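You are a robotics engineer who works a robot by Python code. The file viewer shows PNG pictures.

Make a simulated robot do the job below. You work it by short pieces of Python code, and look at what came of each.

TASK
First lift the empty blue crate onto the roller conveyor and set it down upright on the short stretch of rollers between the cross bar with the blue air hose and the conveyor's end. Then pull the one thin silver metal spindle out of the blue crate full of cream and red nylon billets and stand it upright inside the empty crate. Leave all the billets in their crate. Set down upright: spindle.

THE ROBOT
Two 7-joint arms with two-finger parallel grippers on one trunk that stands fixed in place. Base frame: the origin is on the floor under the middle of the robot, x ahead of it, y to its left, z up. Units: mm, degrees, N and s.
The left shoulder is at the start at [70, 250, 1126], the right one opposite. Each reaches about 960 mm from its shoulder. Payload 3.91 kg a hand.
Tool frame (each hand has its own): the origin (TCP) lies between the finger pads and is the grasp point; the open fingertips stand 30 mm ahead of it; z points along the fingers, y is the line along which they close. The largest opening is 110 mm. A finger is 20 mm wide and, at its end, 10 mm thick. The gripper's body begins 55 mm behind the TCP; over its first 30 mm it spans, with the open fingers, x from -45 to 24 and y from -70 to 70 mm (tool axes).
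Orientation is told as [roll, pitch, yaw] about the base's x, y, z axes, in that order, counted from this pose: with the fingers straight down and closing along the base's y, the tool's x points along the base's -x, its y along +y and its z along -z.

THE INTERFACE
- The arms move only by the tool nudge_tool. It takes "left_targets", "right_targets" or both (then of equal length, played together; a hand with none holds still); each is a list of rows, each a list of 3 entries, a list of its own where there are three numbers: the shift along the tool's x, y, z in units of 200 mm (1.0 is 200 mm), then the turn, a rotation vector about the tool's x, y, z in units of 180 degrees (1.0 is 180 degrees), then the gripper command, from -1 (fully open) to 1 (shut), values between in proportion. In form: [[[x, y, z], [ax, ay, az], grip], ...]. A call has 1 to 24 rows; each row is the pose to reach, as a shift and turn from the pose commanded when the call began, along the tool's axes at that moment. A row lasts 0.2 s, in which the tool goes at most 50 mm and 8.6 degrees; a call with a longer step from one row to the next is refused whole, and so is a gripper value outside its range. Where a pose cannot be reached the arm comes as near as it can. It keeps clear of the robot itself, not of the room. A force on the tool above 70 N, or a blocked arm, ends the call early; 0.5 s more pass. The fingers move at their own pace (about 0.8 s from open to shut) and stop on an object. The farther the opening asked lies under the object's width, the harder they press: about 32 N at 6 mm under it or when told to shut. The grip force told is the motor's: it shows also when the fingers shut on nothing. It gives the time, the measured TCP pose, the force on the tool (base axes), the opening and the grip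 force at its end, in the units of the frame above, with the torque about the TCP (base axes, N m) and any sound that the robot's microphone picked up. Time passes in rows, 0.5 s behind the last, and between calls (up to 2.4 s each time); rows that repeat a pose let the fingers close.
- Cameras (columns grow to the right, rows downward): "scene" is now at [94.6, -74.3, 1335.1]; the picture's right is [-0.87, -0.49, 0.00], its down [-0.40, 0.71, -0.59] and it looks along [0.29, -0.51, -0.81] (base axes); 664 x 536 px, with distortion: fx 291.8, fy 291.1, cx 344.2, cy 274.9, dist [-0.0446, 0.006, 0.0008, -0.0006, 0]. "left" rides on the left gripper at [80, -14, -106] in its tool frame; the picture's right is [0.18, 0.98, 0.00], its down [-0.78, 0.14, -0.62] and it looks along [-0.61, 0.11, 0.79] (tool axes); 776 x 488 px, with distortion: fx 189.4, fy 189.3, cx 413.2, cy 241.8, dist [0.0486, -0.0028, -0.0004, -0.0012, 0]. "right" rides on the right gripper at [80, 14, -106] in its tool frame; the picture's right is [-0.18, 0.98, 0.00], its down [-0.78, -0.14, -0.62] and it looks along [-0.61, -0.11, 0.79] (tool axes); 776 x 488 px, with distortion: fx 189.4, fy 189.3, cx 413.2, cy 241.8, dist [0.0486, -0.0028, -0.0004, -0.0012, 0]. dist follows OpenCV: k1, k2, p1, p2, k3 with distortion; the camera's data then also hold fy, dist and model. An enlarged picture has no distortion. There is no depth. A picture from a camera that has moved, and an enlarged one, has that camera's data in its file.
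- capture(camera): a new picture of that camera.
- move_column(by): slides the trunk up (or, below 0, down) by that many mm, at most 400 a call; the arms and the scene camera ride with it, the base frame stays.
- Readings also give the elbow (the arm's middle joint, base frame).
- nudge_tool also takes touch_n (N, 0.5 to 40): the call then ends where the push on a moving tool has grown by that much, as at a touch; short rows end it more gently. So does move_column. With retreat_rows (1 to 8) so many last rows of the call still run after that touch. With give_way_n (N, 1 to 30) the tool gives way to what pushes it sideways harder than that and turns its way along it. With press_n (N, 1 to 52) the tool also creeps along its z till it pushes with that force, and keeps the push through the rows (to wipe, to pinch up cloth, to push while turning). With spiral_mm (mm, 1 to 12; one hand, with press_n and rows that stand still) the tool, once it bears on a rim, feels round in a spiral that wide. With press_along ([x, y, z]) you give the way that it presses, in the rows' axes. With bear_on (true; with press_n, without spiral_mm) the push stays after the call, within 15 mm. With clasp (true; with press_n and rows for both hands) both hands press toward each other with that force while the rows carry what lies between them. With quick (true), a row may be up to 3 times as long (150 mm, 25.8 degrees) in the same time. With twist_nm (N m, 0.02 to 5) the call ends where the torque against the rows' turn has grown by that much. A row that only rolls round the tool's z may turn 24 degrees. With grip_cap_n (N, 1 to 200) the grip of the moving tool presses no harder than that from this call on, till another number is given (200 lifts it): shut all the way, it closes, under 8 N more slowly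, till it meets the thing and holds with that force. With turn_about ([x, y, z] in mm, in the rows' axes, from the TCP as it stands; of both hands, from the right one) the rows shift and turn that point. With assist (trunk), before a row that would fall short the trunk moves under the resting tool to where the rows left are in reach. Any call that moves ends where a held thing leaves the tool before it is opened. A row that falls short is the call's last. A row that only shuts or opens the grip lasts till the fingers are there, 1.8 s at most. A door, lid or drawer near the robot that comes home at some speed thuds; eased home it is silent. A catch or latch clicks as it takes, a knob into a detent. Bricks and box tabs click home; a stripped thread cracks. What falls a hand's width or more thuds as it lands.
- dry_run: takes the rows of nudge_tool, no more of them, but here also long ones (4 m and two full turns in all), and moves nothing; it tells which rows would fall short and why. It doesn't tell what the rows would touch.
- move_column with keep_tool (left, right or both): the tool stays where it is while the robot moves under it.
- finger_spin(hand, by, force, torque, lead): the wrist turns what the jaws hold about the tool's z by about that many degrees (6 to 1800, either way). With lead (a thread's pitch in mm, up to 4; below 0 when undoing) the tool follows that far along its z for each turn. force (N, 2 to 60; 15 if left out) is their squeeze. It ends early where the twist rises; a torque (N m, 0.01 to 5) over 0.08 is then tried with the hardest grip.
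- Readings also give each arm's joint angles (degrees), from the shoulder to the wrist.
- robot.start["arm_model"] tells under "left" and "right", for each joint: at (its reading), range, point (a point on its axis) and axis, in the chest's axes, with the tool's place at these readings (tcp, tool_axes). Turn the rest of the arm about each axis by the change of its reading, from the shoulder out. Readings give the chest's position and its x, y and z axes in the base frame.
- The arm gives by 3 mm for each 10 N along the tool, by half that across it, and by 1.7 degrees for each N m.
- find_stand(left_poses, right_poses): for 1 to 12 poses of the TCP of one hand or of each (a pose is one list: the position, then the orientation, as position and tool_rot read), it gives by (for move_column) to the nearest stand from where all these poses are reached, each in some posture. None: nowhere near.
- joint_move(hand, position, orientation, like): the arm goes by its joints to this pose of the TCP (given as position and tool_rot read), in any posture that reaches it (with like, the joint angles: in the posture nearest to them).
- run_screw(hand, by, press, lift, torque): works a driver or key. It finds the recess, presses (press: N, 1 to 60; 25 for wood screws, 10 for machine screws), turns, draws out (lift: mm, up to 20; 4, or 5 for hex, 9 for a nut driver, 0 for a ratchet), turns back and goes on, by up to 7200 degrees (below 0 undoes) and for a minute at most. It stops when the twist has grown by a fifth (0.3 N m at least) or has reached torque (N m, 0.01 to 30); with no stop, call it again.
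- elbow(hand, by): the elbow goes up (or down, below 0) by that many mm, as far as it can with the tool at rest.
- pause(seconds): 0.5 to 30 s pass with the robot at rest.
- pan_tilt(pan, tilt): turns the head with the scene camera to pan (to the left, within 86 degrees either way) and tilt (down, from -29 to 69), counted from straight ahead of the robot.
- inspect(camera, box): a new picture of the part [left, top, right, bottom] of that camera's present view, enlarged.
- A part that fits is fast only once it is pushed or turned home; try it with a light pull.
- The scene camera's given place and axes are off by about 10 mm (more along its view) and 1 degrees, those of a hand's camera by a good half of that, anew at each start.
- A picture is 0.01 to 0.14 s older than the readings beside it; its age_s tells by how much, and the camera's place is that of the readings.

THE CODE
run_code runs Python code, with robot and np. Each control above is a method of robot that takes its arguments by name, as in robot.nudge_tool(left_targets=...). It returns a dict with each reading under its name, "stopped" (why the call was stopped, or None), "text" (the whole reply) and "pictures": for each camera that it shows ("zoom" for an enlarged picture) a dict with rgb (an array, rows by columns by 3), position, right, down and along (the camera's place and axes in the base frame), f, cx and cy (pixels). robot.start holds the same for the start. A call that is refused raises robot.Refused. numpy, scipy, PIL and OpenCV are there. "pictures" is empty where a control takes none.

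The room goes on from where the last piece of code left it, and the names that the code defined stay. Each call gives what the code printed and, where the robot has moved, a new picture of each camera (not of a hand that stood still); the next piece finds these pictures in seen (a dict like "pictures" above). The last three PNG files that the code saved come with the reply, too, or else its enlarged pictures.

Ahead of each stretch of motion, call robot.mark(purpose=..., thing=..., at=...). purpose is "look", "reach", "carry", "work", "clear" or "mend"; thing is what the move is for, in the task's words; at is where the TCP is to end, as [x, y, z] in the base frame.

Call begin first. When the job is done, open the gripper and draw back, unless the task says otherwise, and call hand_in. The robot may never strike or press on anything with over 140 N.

Request:
begin()

```text
The code runs in /workdir/runs/start0.
clock: 0.0
left_position: [651.5, -55.3, 1078.1]
left_tool_rot: [0.1, 0.1, 0.0]
left_contact_force: [-0.2, -0.5, 0.2]
left_ft_torque: [0.02, 0.01, 0.02]
left_gripper_width: 110.0
left_gripper_force: 0.1
left_joint angles: [87.4, 0.2, -60.5, 66.1, 74.4, -115.4, 61.6]
left_elbow: [470.3, 233.0, 1119.2]
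right_position: [338.3, -370.3, 991.7]
right_tool_rot: [0.0, 0.1, 0.1]
right_contact_force: [0.7, 0.1, 0.9]
right_ft_torque: [0.03, 0.04, 0.01]
right_gripper_width: 110.2
right_gripper_force: 0.0
right_joint angles: [26.2, 83.6, -11.2, 141.2, 98.1, -103.9, 54.2]
right_elbow: [108.3, -647.4, 1089.1]
trunk travel left (down, up): [-561.0, 379.0]
chest position: [3.6, -1.5, 1125.6]
chest axes: [[1.0, 0.0, -0.0034], [0.0, 1.0, 0.0019], [0.0034, -0.0019, 1.0]]
head pan, tilt: [-60.8, 53.8]
at 0 s; pictures: scene, right, left
```

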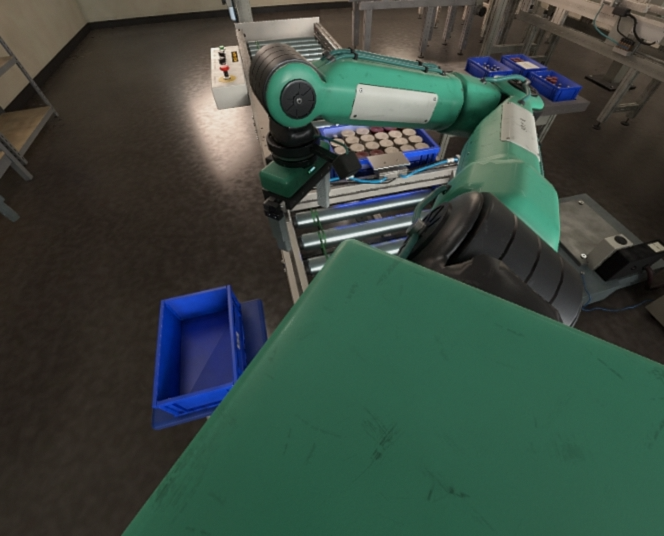

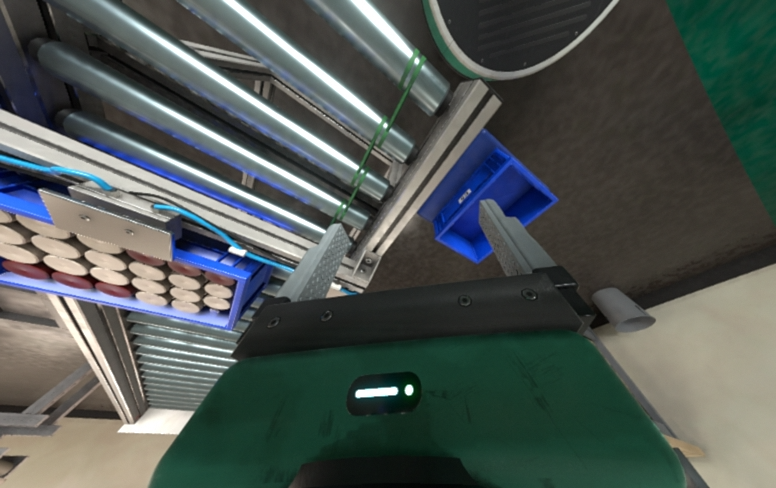

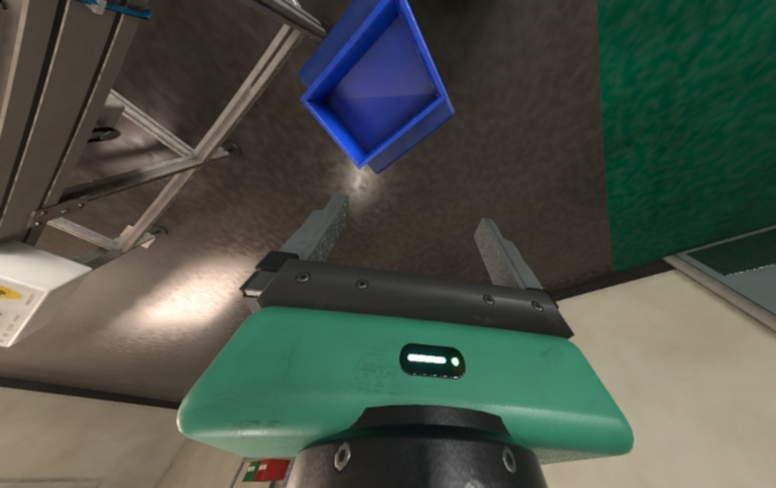

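```python
s=robot.start
for k,v in s.items():
    if k not in('pictures',): print(k, v)
for c,p in s['pictures'].items():
    print(c,{k:v for k,v in p.items() if k!='rgb'})
import os
print(os.listdir('.'))
from PIL import Image
for c,p in s['pictures'].items():
    im=Image.fromarray(p['rgb']); im.resize((im.width*2,im.height*2),Image.LANCZOS).save(f's0_{c}.png')
```

```text
stopped None
text clock: 0.0
left_position: [651.5, -55.3, 1078.1]
left_tool_rot: [0.1, 0.1, 0.0]
left_contact_force: [-0.2, -0.5, 0.2]
left_ft_torque: [0.02, 0.01, 0.02]
left_gripper_width: 110.0
left_gripper_force: 0.1
left_joint angles: [87.4, 0.2, -60.5, 66.1, 74.4, -115.4, 61.6]
left_elbow: [470.3, 233.0, 1119.2]
right_position: [338.3, -370.3, 991.7]
right_tool_rot: [0.0, 0.1, 0.1]
right_contact_force: [0.7, 0.1, 0.9]
right_ft_torque: [0.03, 0.04, 0.01]
right_gripper_width: 110.2
right_gripper_force: 0.0
right_joint angles: [26.2, 83.6, -11.2, 141.2, 98.1, -103.9, 54.2]
right_elbow: [108.3, -647.4, 1089.1]
trunk travel left (down, up): [-561.0, 379.0]
chest position: [3.6, -1.5, 1125.6]
chest axes: [[1.0, 0.0, -0.0034], [0.0, 1.0, 0.0019], [0.0034, -0.0019, 1.0]]
head pan, tilt: [-60.8, 53.8]
clock 0.0
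left_position [651.5, -55.3, 1078.1]
left_tool_rot [0.1, 0.1, 0.0]
left_contact_force [-0.2, -0.5, 0.2]
left_ft_torque [0.02, 0.01, 0.02]
left_gripper_width 110.0
left_gripper_force 0.1
left_joint angles [87.4, 0.2, -60.5, 66.1, 74.4, -115.4, 61.6]
left_elbow [470.3, 233.0, 1119.2]
right_position [338.3, -370.3, 991.7]
right_tool_rot [0.0, 0.1, 0.1]
right_contact_force [0.7, 0.1, 0.9]
right_ft_torque [0.03, 0.04, 0.01]
right_gripper_width 110.2
right_gripper_force 0.0
right_joint angles [26.2, 83.6, -11.2, 141.2, 98.1, -103.9, 54.2]
right_elbow [108.3, -647.4, 1089.1]
trunk travel left (down, up) [-561.0, 379.0]
chest position [3.6, -1.5, 1125.6]
chest axes [[1.0, 0.0, -0.0034], [0.0, 1.0, 0.0019], [0.0034, -0.0019, 1.0]]
head pan, tilt [-60.8, 53.8]
arm_model {'left': {'at': [87.36, 0.2, -60.55, 66.06, 74.38, -115.37, 61.59], 'range': [[-66.0, 170.0], [-23.0, 147.0], [-147.0, 147.0], [2.0, 144.0], [-164.0, 164.0], [-115.0, 115.0], [-172.0, 172.0]], 'point': [[66.2, 176.5, 0.2], [66.2, 252.1, 0.1], [186.0, 252.5, -5.0], [466.3, 236.1, -7.1], [534.9, 149.3, 39.4], [642.5, -50.4, 148.3], [642.8, -50.6, 93.3]], 'axis': [[0.0, -1.0, 0.0019], [0.0426, 0.0019, 0.9991], [-0.9991, -0.0034, 0.0426], [-0.0354, -0.4933, -0.8691], [-0.4274, 0.7936, -0.4331], [-0.8795, -0.4758, -0.0039], [-0.0059, 0.0026, 1.0]], 'slides': [False, False, False, False, False, False, False], 'tcp': [643.6, -50.9, -41.7], 'tool_axes': [[-1.0, -0.0001, -0.0059], [-0.0001, 1.0, -0.0026], [0.0059, -0.0026, -1.0]]}, 'right': {'at': [26.19, 83.62, -11.19, 141.22, 98.14, -103.92, 54.2], 'range': [[-66.0, 170.0], [-23.0, 147.0], [-147.0, 147.0], [2.0, 144.0], [-164.0, 164.0], [-115.0, 115.0], [-172.0, 172.0]], 'point': [[66.2, -172.3, 0.9], [66.2, -247.9, 1.0], [72.1, -367.2, -10.7], [105.2, -645.0, -32.8], [187.8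, -563.8, -1.4], [330.1, -365.4, 59.3], [330.5, -365.5, 4.3]], 'axis': [[0.0, -1.0, 0.0019], [-0.8958, -0.0008, -0.4445], [0.0494, -0.994, -0.0977], [-0.2596, -0.1073, 0.9598], [0.5656, 0.7886, 0.2411], [0.8116, -0.5841, 0.0066], [0.0058, -0.0034, -1.0]], 'slides': [False, False, False, False, False, False, False], 'tcp': [331.2, -366.0, -130.7], 'tool_axes': [[-1.0, -0.001, -0.0058], [-0.001, 1.0, -0.0034], [0.0058, -0.0034, -1.0]]}}
scene {'position': array([  94.6,  -74.3, 1335.1]), 'right': array([-0.873 , -0.4878,  0.0021]), 'down': array([-0.3957,  0.7057, -0.5878]), 'along': array([ 0.2852, -0.5139, -0.809 ]), 'f': 291.8, 'cx': 344.2, 'cy': 274.9, 'fy': 291.1, 'dist': array([-0.0446,  0.006 ,  0.0008, -0.0006,  0.    ]), 'model': 'radial', 'age_s': 0.098}
right {'position': array([ 258. , -355.2, 1096.4]), 'right': array([1.768e-01, 9.843e-01, 9.000e-04]), 'down': array([ 0.7764, -0.14  ,  0.6145]), 'along': array([ 0.6049, -0.1079, -0.7889]), 'f': 189.4, 'cx': 413.2, 'cy': 241.8, 'fy': 189.3, 'dist': array([ 0.0486, -0.0028, -0.0004, -0.0012,  0.    ]), 'model': 'radial', 'age_s': 0.098}
left {'position': array([ 570.9,  -70. , 1184.8]), 'right': array([-0.1784,  0.984 ,  0.0022]), 'down': array([0.7763, 0.1394, 0.6148]), 'along': array([ 0.6047,  0.1114, -0.7887]), 'f': 189.4, 'cx': 413.2, 'cy': 241.8, 'fy': 189.3, 'dist': array([ 0.0486, -0.0028, -0.0004, -0.0012,  0.    ]), 'model': 'radial', 'age_s': 0.083}
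['now.json', '.link', '.new', '.mark', '.shown', 'printed.txt', 'pics']
at 0 s; pictures: s0_scene.png, s0_right.png, s0_left.png
```

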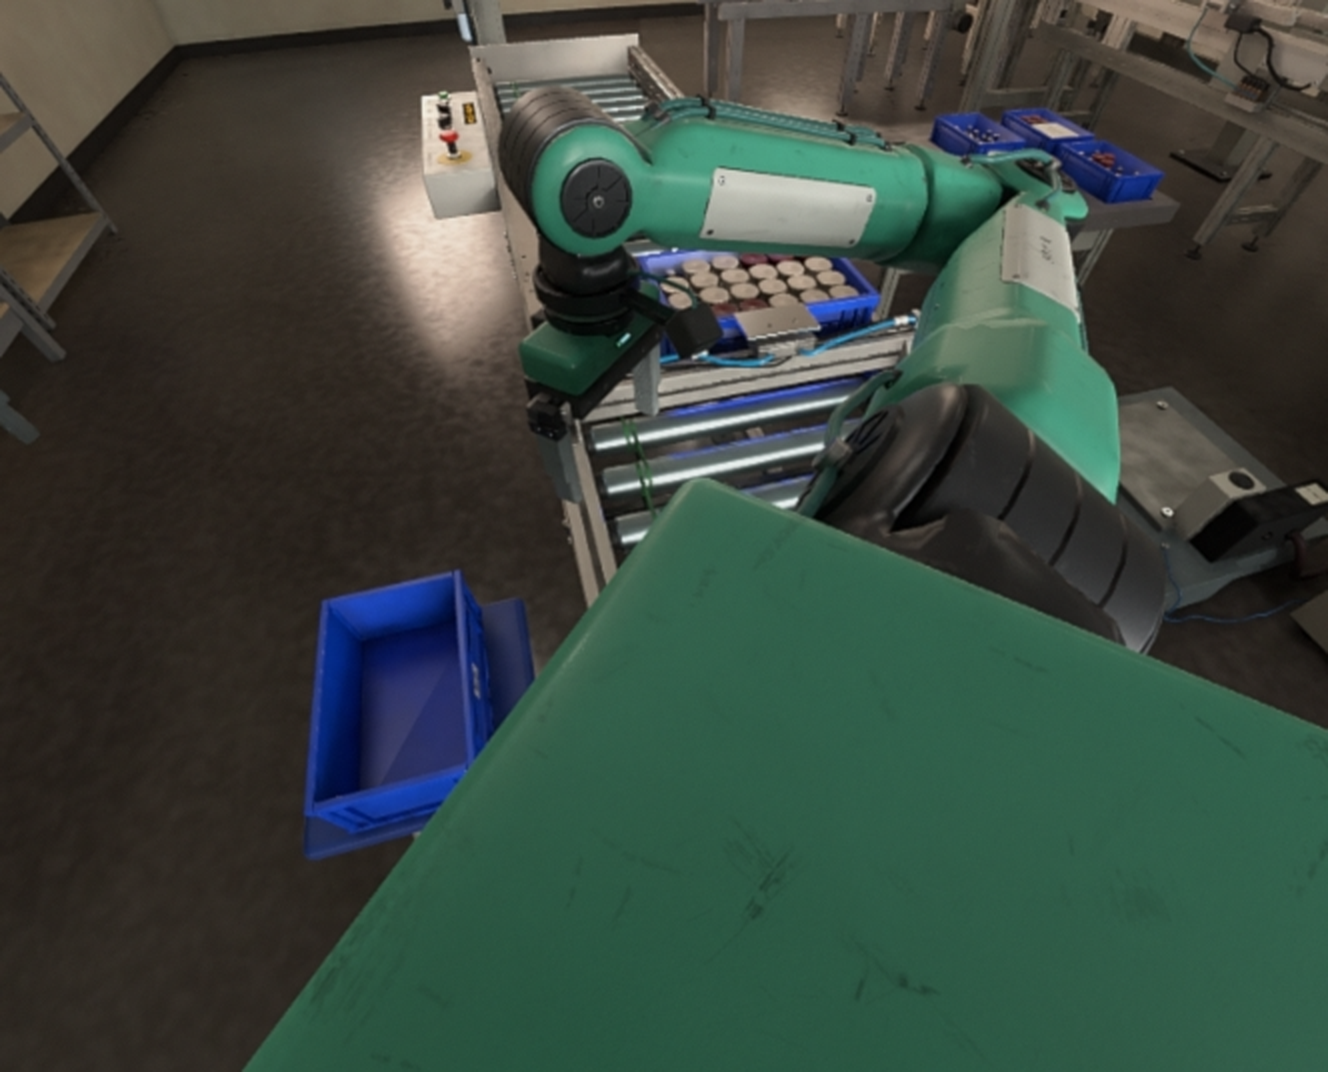

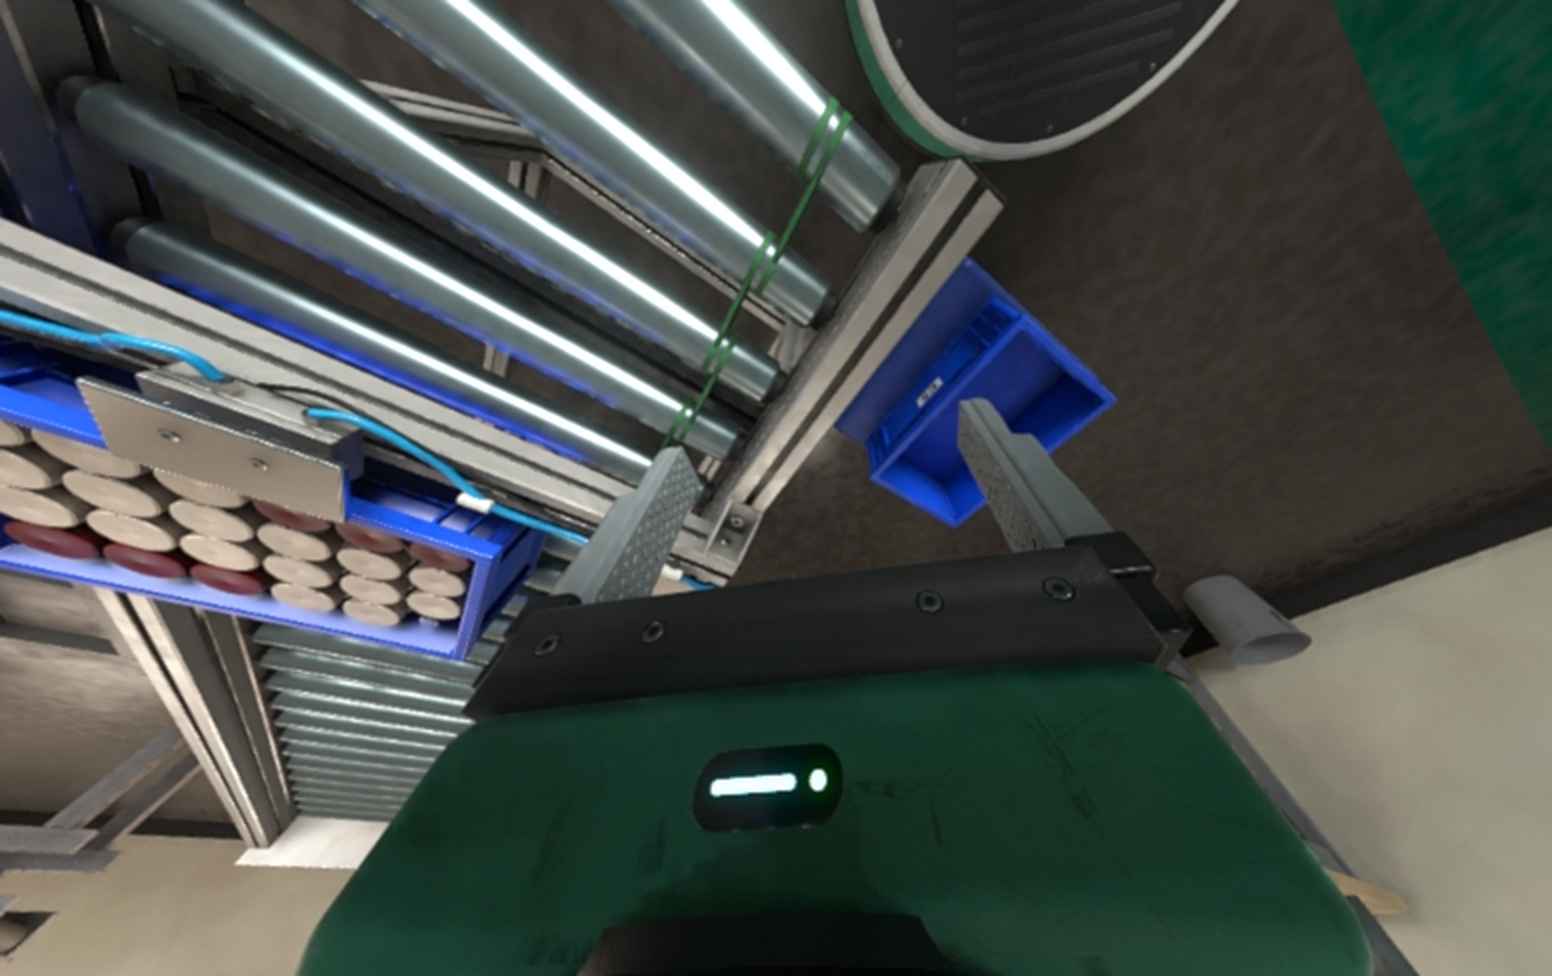

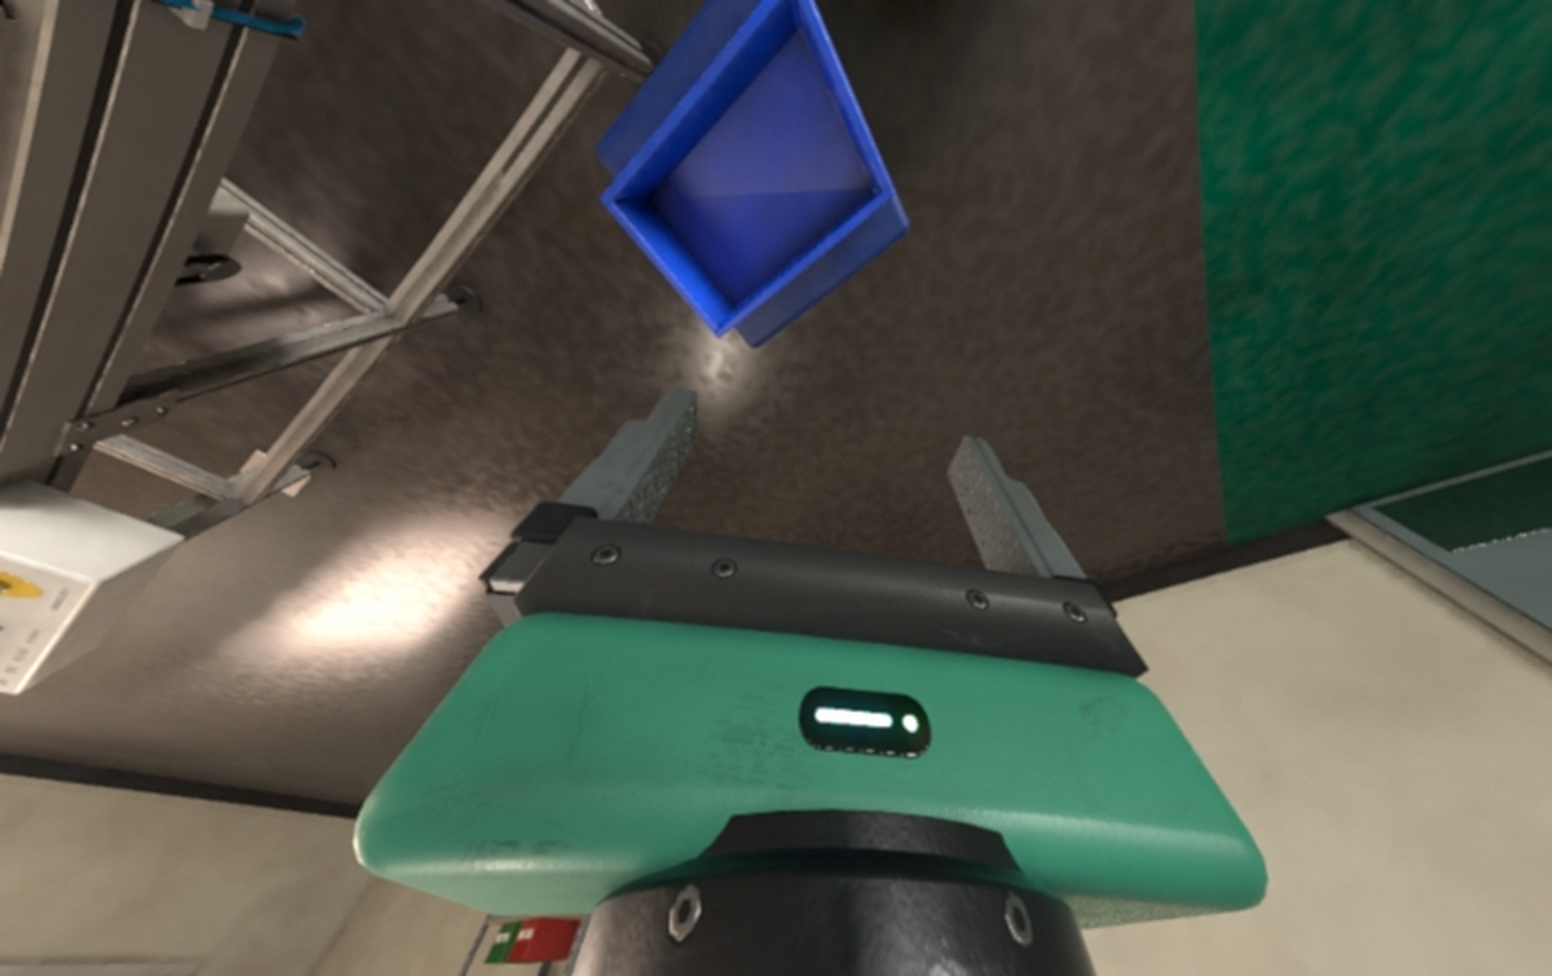

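```python
import cv2
from scipy.spatial.transform import Rotation as Rot
def ray(p,u,v):
    K=np.array([[p['f'],0,p['cx']],[0,p.get('fy',p['f']),p['cy']],[0,0,1.]])
    d=p.get('dist',None)
    if d is None: x,y=(u-p['cx'])/p['f'],(v-p['cy'])/p.get('fy',p['f'])
    else:
        x,y=cv2.undistortPointsIter(np.array([[[u,v]]],float),K,np.array(d,float),None,None,(3,100,1e-9))[0,0]
    r=np.array(p['right'])*x+np.array(p['down'])*y+np.array(p['along'])
    return np.array(p['position'],float),r/np.linalg.norm(r)
def proj(p,P):
    P=np.atleast_2d(np.array(P,float))-np.array(p['position'])
    c=np.stack([P@np.array(p['right']),P@np.array(p['down']),P@np.array(p['along'])],1)
    K=np.array([[p['f'],0,p['cx']],[0,p.get('fy',p['f']),p['cy']],[0,0,1.]])
    d=p.get('dist',None)
    d=np.zeros(5) if d is None else np.array(d,float)
    return cv2.projectPoints(c,np.zeros(3),np.zeros(3),K,d)[0][:,0]
def tri(*obs):
    A=np.zeros((3,3));b=np.zeros(3);rs=[]
    for p,u,v in obs:
        o,r=ray(p,u,v);M=np.eye(3)-np.outer(r,r);A+=M;b+=M@o;rs.append((o,M))
    X=np.linalg.solve(A,b)
    return X.round(1),[round(float(np.linalg.norm(M@(X-o))),1) for o,M in rs]
def onz(p,u,v,z):
    o,r=ray(p,u,v);return (o+r*(z-o[2])/r[2]).round(1)
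def zoom(cam,box,name):
    z=robot.inspect(camera=cam,box=box)['pictures']['zoom']
    Image.fromarray(z['rgb']).save(name+'.png');print(name,z['rgb'].shape,{k:v for k,v in z.items() if k!='rgb'})
    return z
P0=s['pictures']
zs1=zoom('scene',[130,270,300,440],'zs1')
zl1=zoom('left',[280,0,470,190],'zl1')
zr1=zoom('right',[405,115,570,280],'zr1')
```

```text
zs1 (536, 664, 3) {'position': array([  94.6,  -74.3, 1335.1]), 'right': array([-0.873 , -0.4878,  0.0021]), 'down': array([-0.3957,  0.7057, -0.5878]), 'along': array([ 0.2852, -0.5139, -0.809 ]), 'f': 888.0, 'cx': 736.4, 'cy': 15.5, 'age_s': 0.098}
zl1 (487, 776, 3) {'position': array([ 570.9,  -70. , 1184.8]), 'right': array([-0.1784,  0.984 ,  0.0022]), 'down': array([0.7763, 0.1394, 0.6148]), 'along': array([ 0.6047,  0.1114, -0.7887]), 'f': 523.7, 'cx': 489.0, 'cy': 626.7, 'age_s': 0.083}
zr1 (487, 776, 3) {'position': array([ 258. , -355.2, 1096.4]), 'right': array([1.768e-01, 9.843e-01, 9.000e-04]), 'down': array([ 0.7764, -0.14  ,  0.6145]), 'along': array([ 0.6049, -0.1079, -0.7889]), 'f': 568.5, 'cx': 171.4, 'cy': 372.8, 'age_s': 0.098}
at 0 s; pictures: zs1.png, zl1.png, zr1.png
```

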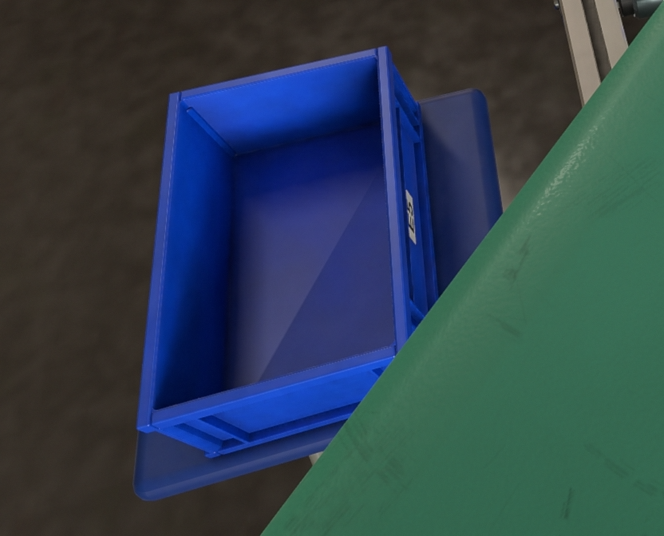

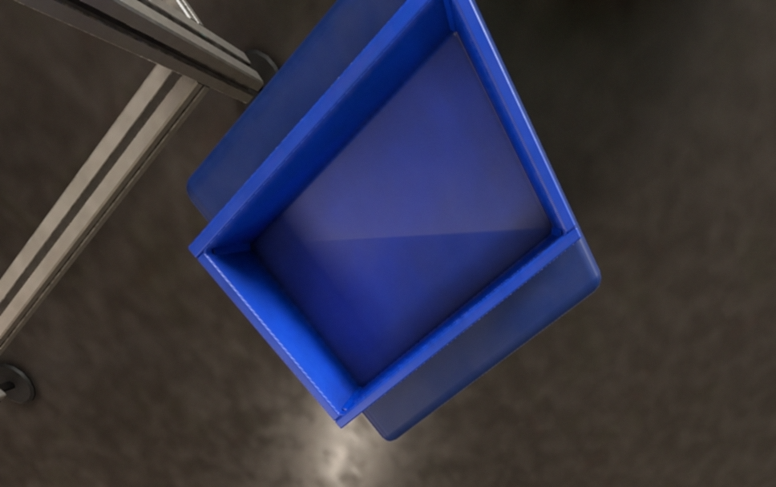

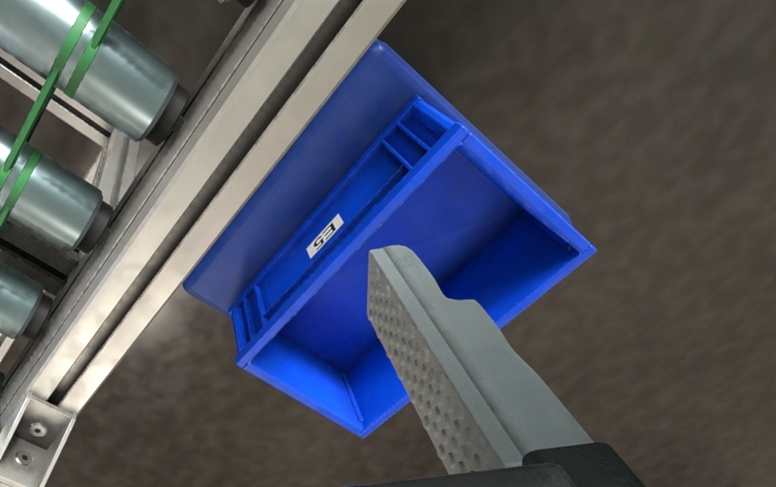

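```python
A=tri((zs1,171,94),(zl1,341,428),(zr1,363,438));B=tri((zs1,386,46),(zl1,190,246),(zr1,236,363));D=tri((zs1,138,430),(zl1,581,236),(zr1,597,250))
print(A,B,D)
for nm,o in dict(A=[(zs1,171,94),(zl1,341,428),(zr1,363,438)],B=[(zs1,386,46),(zl1,190,246),(zr1,236,363)],D=[(zs1,138,430),(zl1,581,236),(zr1,597,250)]).items():
    print(nm,tri(o[0],o[1]),tri(o[1],o[2]),tri(o[0],o[2]))
print(np.linalg.norm(A[0]-B[0]),np.linalg.norm(A[0]-D[0]))
print(onz(zr1,459,123,A[0][2]))
zs2=zoom('scene',[260,110,470,290],'zs2')
zr2=zoom('right',[0,150,300,340],'zr2')
zr3=zoom('right',[280,20,520,310],'zr3')
```

```text
(array([ 787.5, -201. ,  588.8]), [6.1, 6.6, 8.0]) (array([ 645.1, -343.6,  586.9]), [4.4, 8.1, 7.9]) (array([572.7,  19.1, 581. ]), [6.8, 5.0, 6.7])
A (array([ 774.1, -193.4,  608.3]), [0.3, 0.3]) (array([ 785.9, -203.7,  587.6]), [6.5, 6.5]) (array([ 817.5, -200.7,  562.5]), [0.5, 0.5])
B (array([ 638.7, -334.1,  600.3]), [3.1, 3.1]) (array([ 644.4, -345.4,  583.1]), [7.6, 7.6]) (array([ 667.7, -351. ,  561.9]), [0.6, 0.6])
D (array([568.2,  20.6, 588.5]), [4.3, 4.3]) (array([571. ,  13.4, 586.2]), [4.2, 4.2]) (array([588.9,  29. , 558.9]), [1.3, 1.3])
201.53443874434961 307.64247106015773
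[ 427.4 -138.6  588.8]
zs2 (536, 664, 3) {'position': array([  94.6,  -74.3, 1335.1]), 'right': array([-0.873 , -0.4878,  0.0021]), 'down': array([-0.3957,  0.7057, -0.5878]), 'along': array([ 0.2852, -0.5139, -0.809 ]), 'f': 847.7, 'cx': 269.1, 'cy': 492.0, 'age_s': 0.098}
zr2 (487, 776, 3) {'position': array([ 258. , -355.2, 1096.4]), 'right': array([1.768e-01, 9.843e-01, 9.000e-04]), 'down': array([ 0.7764, -0.14  ,  0.6145]), 'along': array([ 0.6049, -0.1079, -0.7889]), 'f': 499.3, 'cx': 974.7, 'cy': 235.3, 'age_s': 0.098}
zr3 (487, 776, 3) {'position': array([ 258. , -355.2, 1096.4]), 'right': array([1.768e-01, 9.843e-01, 9.000e-04]), 'down': array([ 0.7764, -0.14  ,  0.6145]), 'along': array([ 0.6049, -0.1079, -0.7889]), 'f': 332.3, 'cx': 409.4, 'cy': 368.3, 'age_s': 0.098}
at 0 s; pictures: zs2.png, zr2.png, zr3.png
```

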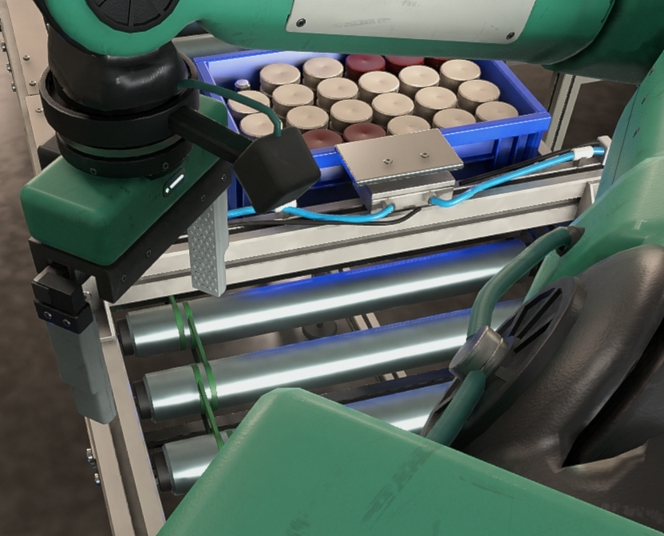

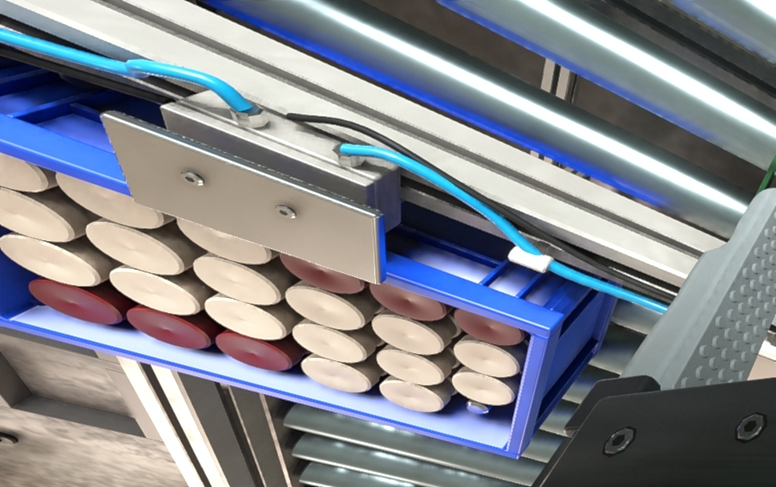

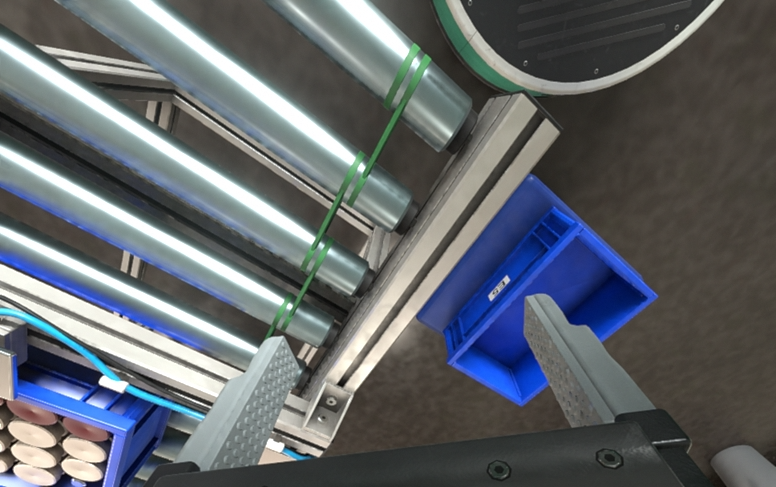

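```python
zs3=zoom('scene',[310,115,370,165],'zs3')
zr4=zoom('right',[180,275,260,335],'zr4')
zr5=zoom('right',[0,0,260,200],'zr5')
```

```text
zs3 (536, 664, 3) {'position': array([  94.6,  -74.3, 1335.1]), 'right': array([-0.873 , -0.4878,  0.0021]), 'down': array([-0.3957,  0.7057, -0.5878]), 'along': array([ 0.2852, -0.5139, -0.809 ]), 'f': 3022.3, 'cx': 375.7, 'cy': 1685.3, 'age_s': 0.098}
zr4 (487, 776, 3) {'position': array([ 258. , -355.2, 1096.4]), 'right': array([1.768e-01, 9.843e-01, 9.000e-04]), 'down': array([ 0.7764, -0.14  ,  0.6145]), 'along': array([ 0.6049, -0.1079, -0.7889]), 'f': 1579.3, 'cx': 1914.5, 'cy': -261.4, 'age_s': 0.098}
zr5 (487, 776, 3) {'position': array([ 258. , -355.2, 1096.4]), 'right': array([1.768e-01, 9.843e-01, 9.000e-04]), 'down': array([ 0.7764, -0.14  ,  0.6145]), 'along': array([ 0.6049, -0.1079, -0.7889]), 'f': 495.6, 'cx': 967.5, 'cy': 582.3, 'age_s': 0.098}
at 0 s; pictures: zs3.png, zr4.png, zr5.png
```

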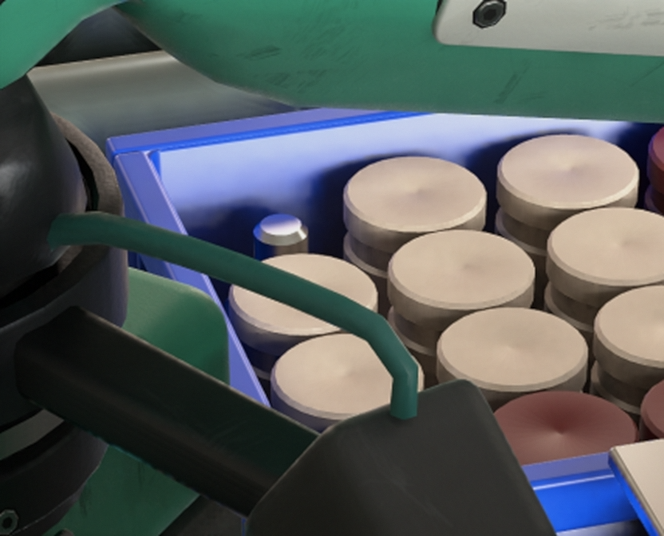

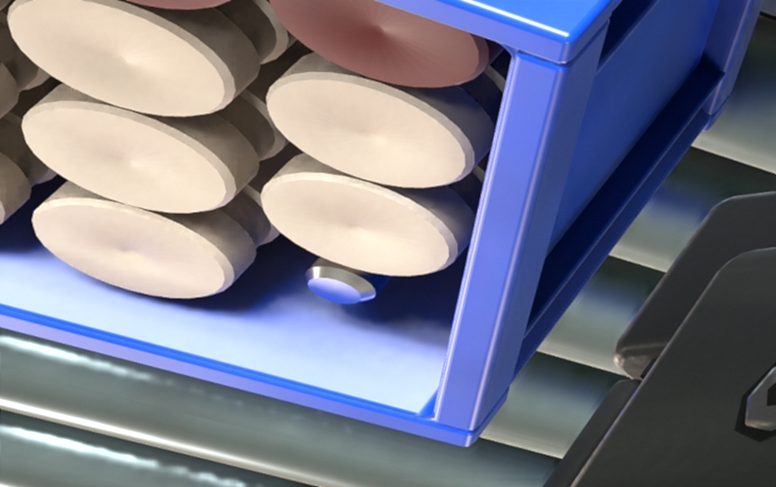

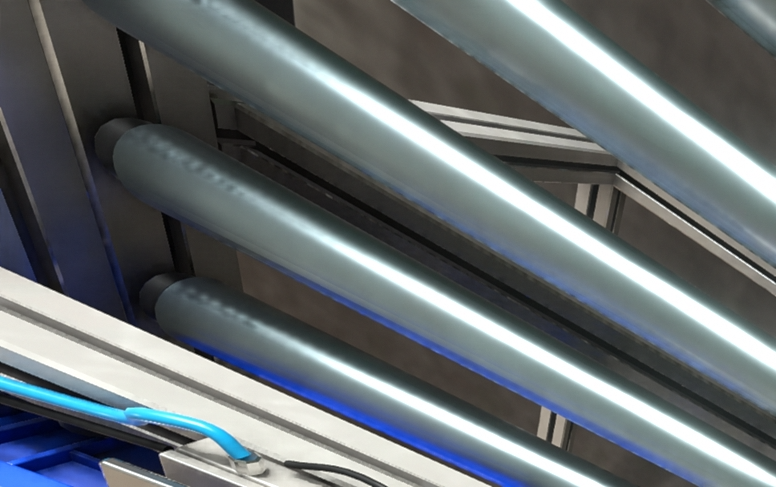

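```python
pr={'spindle':((zs3,280,224),(zr4,334,290)),'FLcorner':((zs3,108,140),(zr4,470,445)),
'bil1':((zs3,415,190),(zr4,130,252)),'bil2':((zs3,461,267),(zr4,127,158)),'screw1':((zs2,388,161),(zr2,285,211)),'screw2':((zs2,425,155),(zr2,191,177)),
'pl1':((zs2,335,145),(zr2,380,283)),'pl2':((zs2,438,128),(zr2,133,199)),'pl3':((zs2,464,165),(zr2,102,113)),'pl4':((zs2,356,181),(zr2,380,211)),'clip':((zs2,286,207),(zr2,529,260))}
for k,o in pr.items(): print(k,tri(*o))
for z in (900,920,940,960,980):
    a=onz(zr4,470,445,z);b=onz(zr4,570,40,z);print(z,a,b,np.linalg.norm(a-b))
    a=onz(zs3,108,140,z);b=onz(zs2,550,115,z);print('   ',a,b,np.linalg.norm(a-b))
```

```text
spindle (array([ 574.7, -873.3,  835.5]), [0.4, 0.4])
FLcorner (array([ 627.1, -856.7,  855.8]), [0.9, 0.9])
bil1 (array([ 543.3, -904.7,  840.2]), [0.1, 0.1])
bil2 (array([ 512. , -878.1,  836.2]), [0.2, 0.2])
screw1 (array([ 349.1, -764.2,  868.1]), [1.3, 1.3])
screw2 (array([ 321.1, -786.6,  870.5]), [1.4, 1.4])
pl1 (array([ 414.1, -784.2,  854.6]), [1.0, 1.0])
pl2 (array([ 327.7, -835.7,  869.9]), [2.1, 2.1])
pl3 (array([ 284.5, -795.5,  866.7]), [1.3, 1.3])
pl4 (array([ 362.3, -723.2,  863.4]), [3.7, 3.7])
clip (array([ 439.8, -728.5,  810.3]), [1.0, 1.0])
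900 [ 559.5 -763.7  900. ] [ 434.  -639.3  900. ] 176.70769649338996
    [ 577.8 -785.6  900. ] [ 231.4 -861.4  900. ] 354.5963902805554
920 [ 528.8 -722.1  920. ] [ 416.1 -610.4  920. ] 158.67633724030813
    [ 555.6 -752.9  920. ] [ 225.1 -825.3  920. ] 338.3371247735016
940 [ 498.1 -680.5  940. ] [ 398.2 -581.4  940. ] 140.71538650765953
    [ 533.4 -720.2  940. ] [ 218.8 -789.1  940. ] 322.0564702035964
960 [ 467.4 -638.9  960. ] [ 380.2 -552.5  960. ] 122.75504062970283
    [ 511.1 -687.5  960. ] [ 212.5 -752.9  960. ] 305.6781313735086
980 [ 436.7 -597.3  980. ] [ 362.3 -523.6  980. ] 104.7236840452053
    [ 488.9 -654.8  980. ] [ 206.2 -716.7  980. ] 289.3974775287442
at 0 s; pictures: none, as the robot has not moved
```

```python
import time,pickle
def tiles(cam,region=None,nx=4,ny=4):
    W,H=(664,536) if cam=='scene' else (776,488)
    l,t,r,b=region or (0,0,W,H)
    out=[]
    for j in range(ny):
        for i in range(nx):
            box=[max(0,l+(r-l)*i/nx-2),max(0,t+(b-t)*j/ny-2),min(W,l+(r-l)*(i+1)/nx+2),min(H,t+(b-t)*(j+1)/ny+2)]
            out.append(robot.inspect(camera=cam,box=[int(x) for x in box])['pictures']['zoom'])
    return out
def sample(T,dirs):
    # dirs: HxWx3 base-frame directions
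    out=np.zeros(dirs.shape,np.uint8);best=np.zeros(dirs.shape[:2])
    for p in T:
        M=np.linalg.inv(np.stack([p['right'],p['down'],p['along']],1))
        c=dirs@M.T; z=c[...,2]; zz=np.where(z>1e-6,z,1e-6)
        u=(c[...,0]/zz*p['f']+p['cx']);v=(c[...,1]/zz*p['f']+p['cy'])
        h,w=p['rgb'].shape[:2]
        ok=(z>0)&(u>=0)&(u<=w-1)&(v>=0)&(v<=h-1)&(p['f']>best)
        if not ok.any(): continue
        im=cv2.remap(p['rgb'],np.clip(u,-5,w+5).astype(np.float32),np.clip(v,-5,h+5).astype(np.float32),cv2.INTER_CUBIC,borderMode=cv2.BORDER_REPLICATE)
        out[ok]=im[ok];best[ok]=p['f']
    return out
def virt(T,target,f,W=1000,H=800,up=(0,0,1)):
    o=np.array(T[0]['position'],float);a=np.array(target,float)-o;a/=np.linalg.norm(a)
    r=np.cross(a,up);r/=np.linalg.norm(r);d=np.cross(a,r)
    uu,vv=np.meshgrid(np.arange(W),np.arange(H))
    dirs=((uu-W/2)/f)[...,None]*r+((vv-H/2)/f)[...,None]*d+a
    return dict(rgb=sample(T,dirs),position=o,right=r,down=d,along=a,f=f,cx=W/2,cy=H/2)
def save(p,n): Image.fromarray(p['rgb'] if isinstance(p,dict) else p).save(n+'.png')
t=time.time()
TR0=tiles('right',(0,0,620,440),5,5);print(time.time()-t)
TS0=tiles('scene',(140,0,500,440),3,4);print(time.time()-t)
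TL0=tiles('left',(0,0,560,350),4,4);print(time.time()-t)
U=np.array([1,-1,0])/2**.5;V=np.array([1,1,0])/2**.5
vr=virt(TR0,[258,-355.2,0],420,1400,1300,up=U);save(vr,'vr')
```

```text
24.190017223358154
35.66130995750427
50.269468784332275
at 0 s; pictures: vr.png
```

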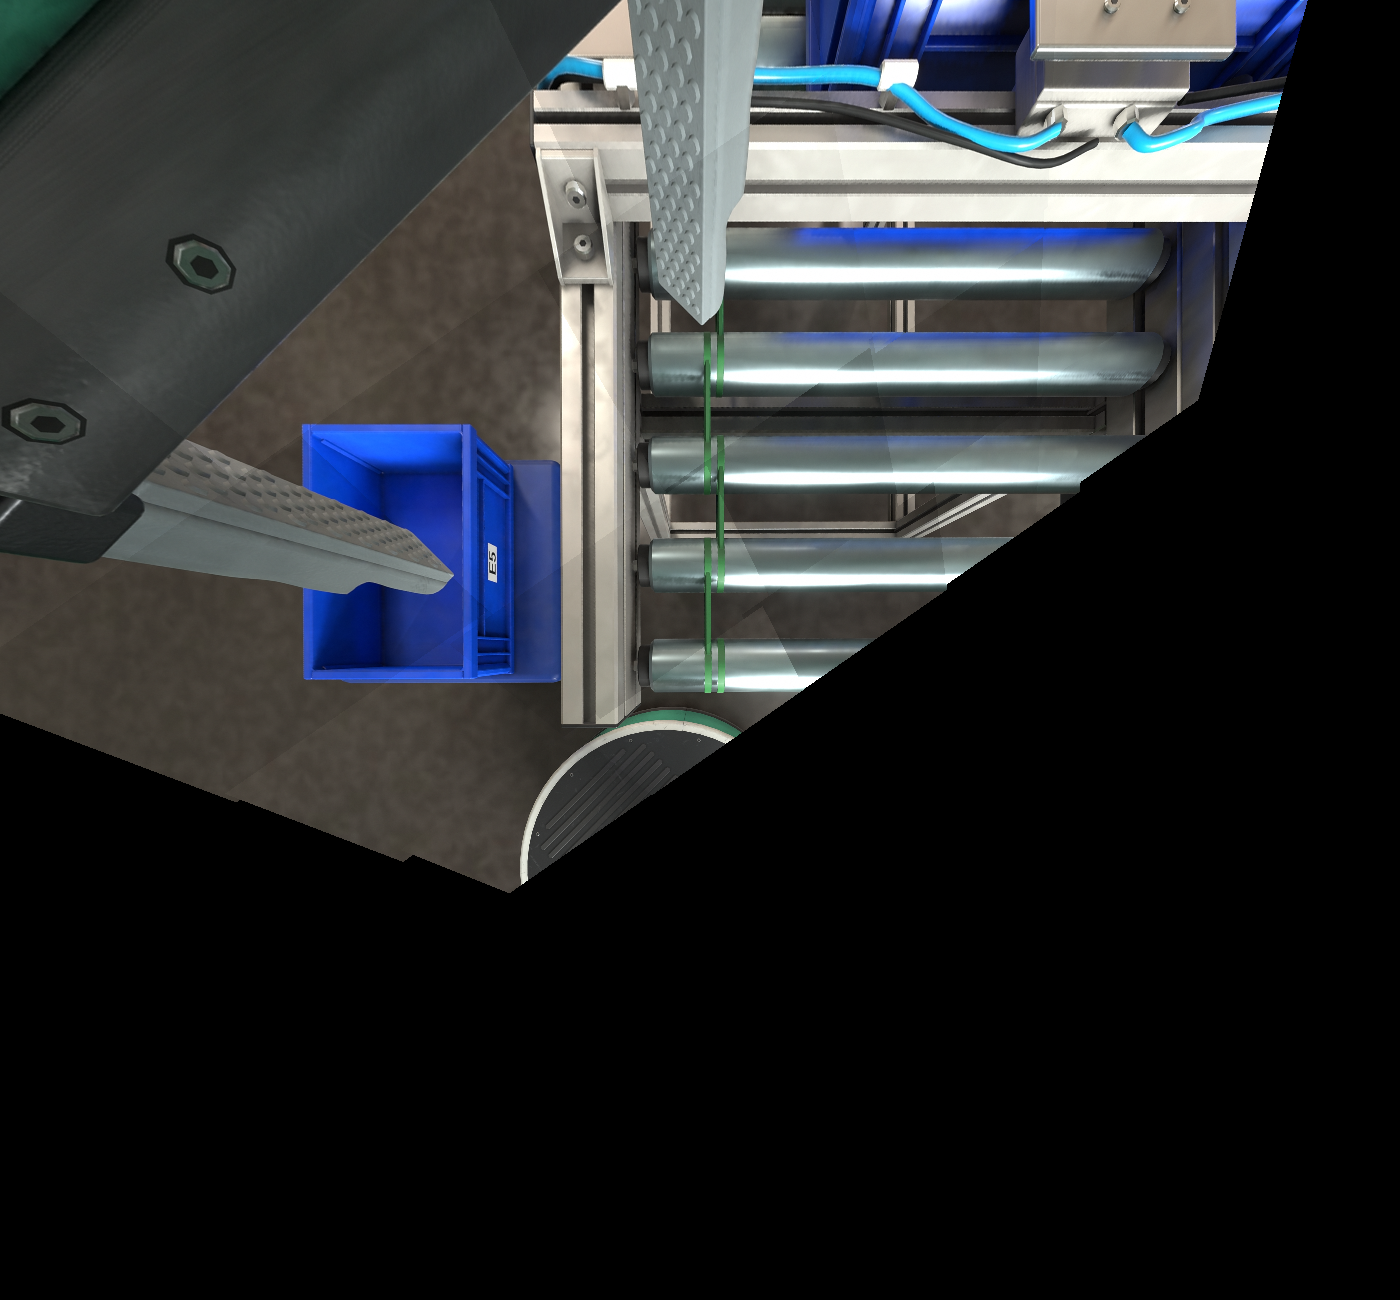

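```python
def top(T,f,W,H,cx,cy):
    o=np.array(T[0]['position'],float);a=np.array([0,0,-1.]);r=-V;d=-U
    uu,vv=np.meshgrid(np.arange(W),np.arange(H))
    dirs=((uu-cx)/f)[...,None]*r+((vv-cy)/f)[...,None]*d+a
    return dict(rgb=sample(T,dirs),position=o,right=r,down=d,along=a,f=f,cx=cx,cy=cy)
vs=top(TS0,700,1400,1500,500,1600);save(vs,'vs')
vl=top(TL0,600,1400,1100,300,700);save(vl,'vl')
vr2=top(TR0,420,1400,1400,450,1250);save(vr2,'vr2')
```

```text
at 0 s; pictures: vs.png, vl.png, vr2.png
```

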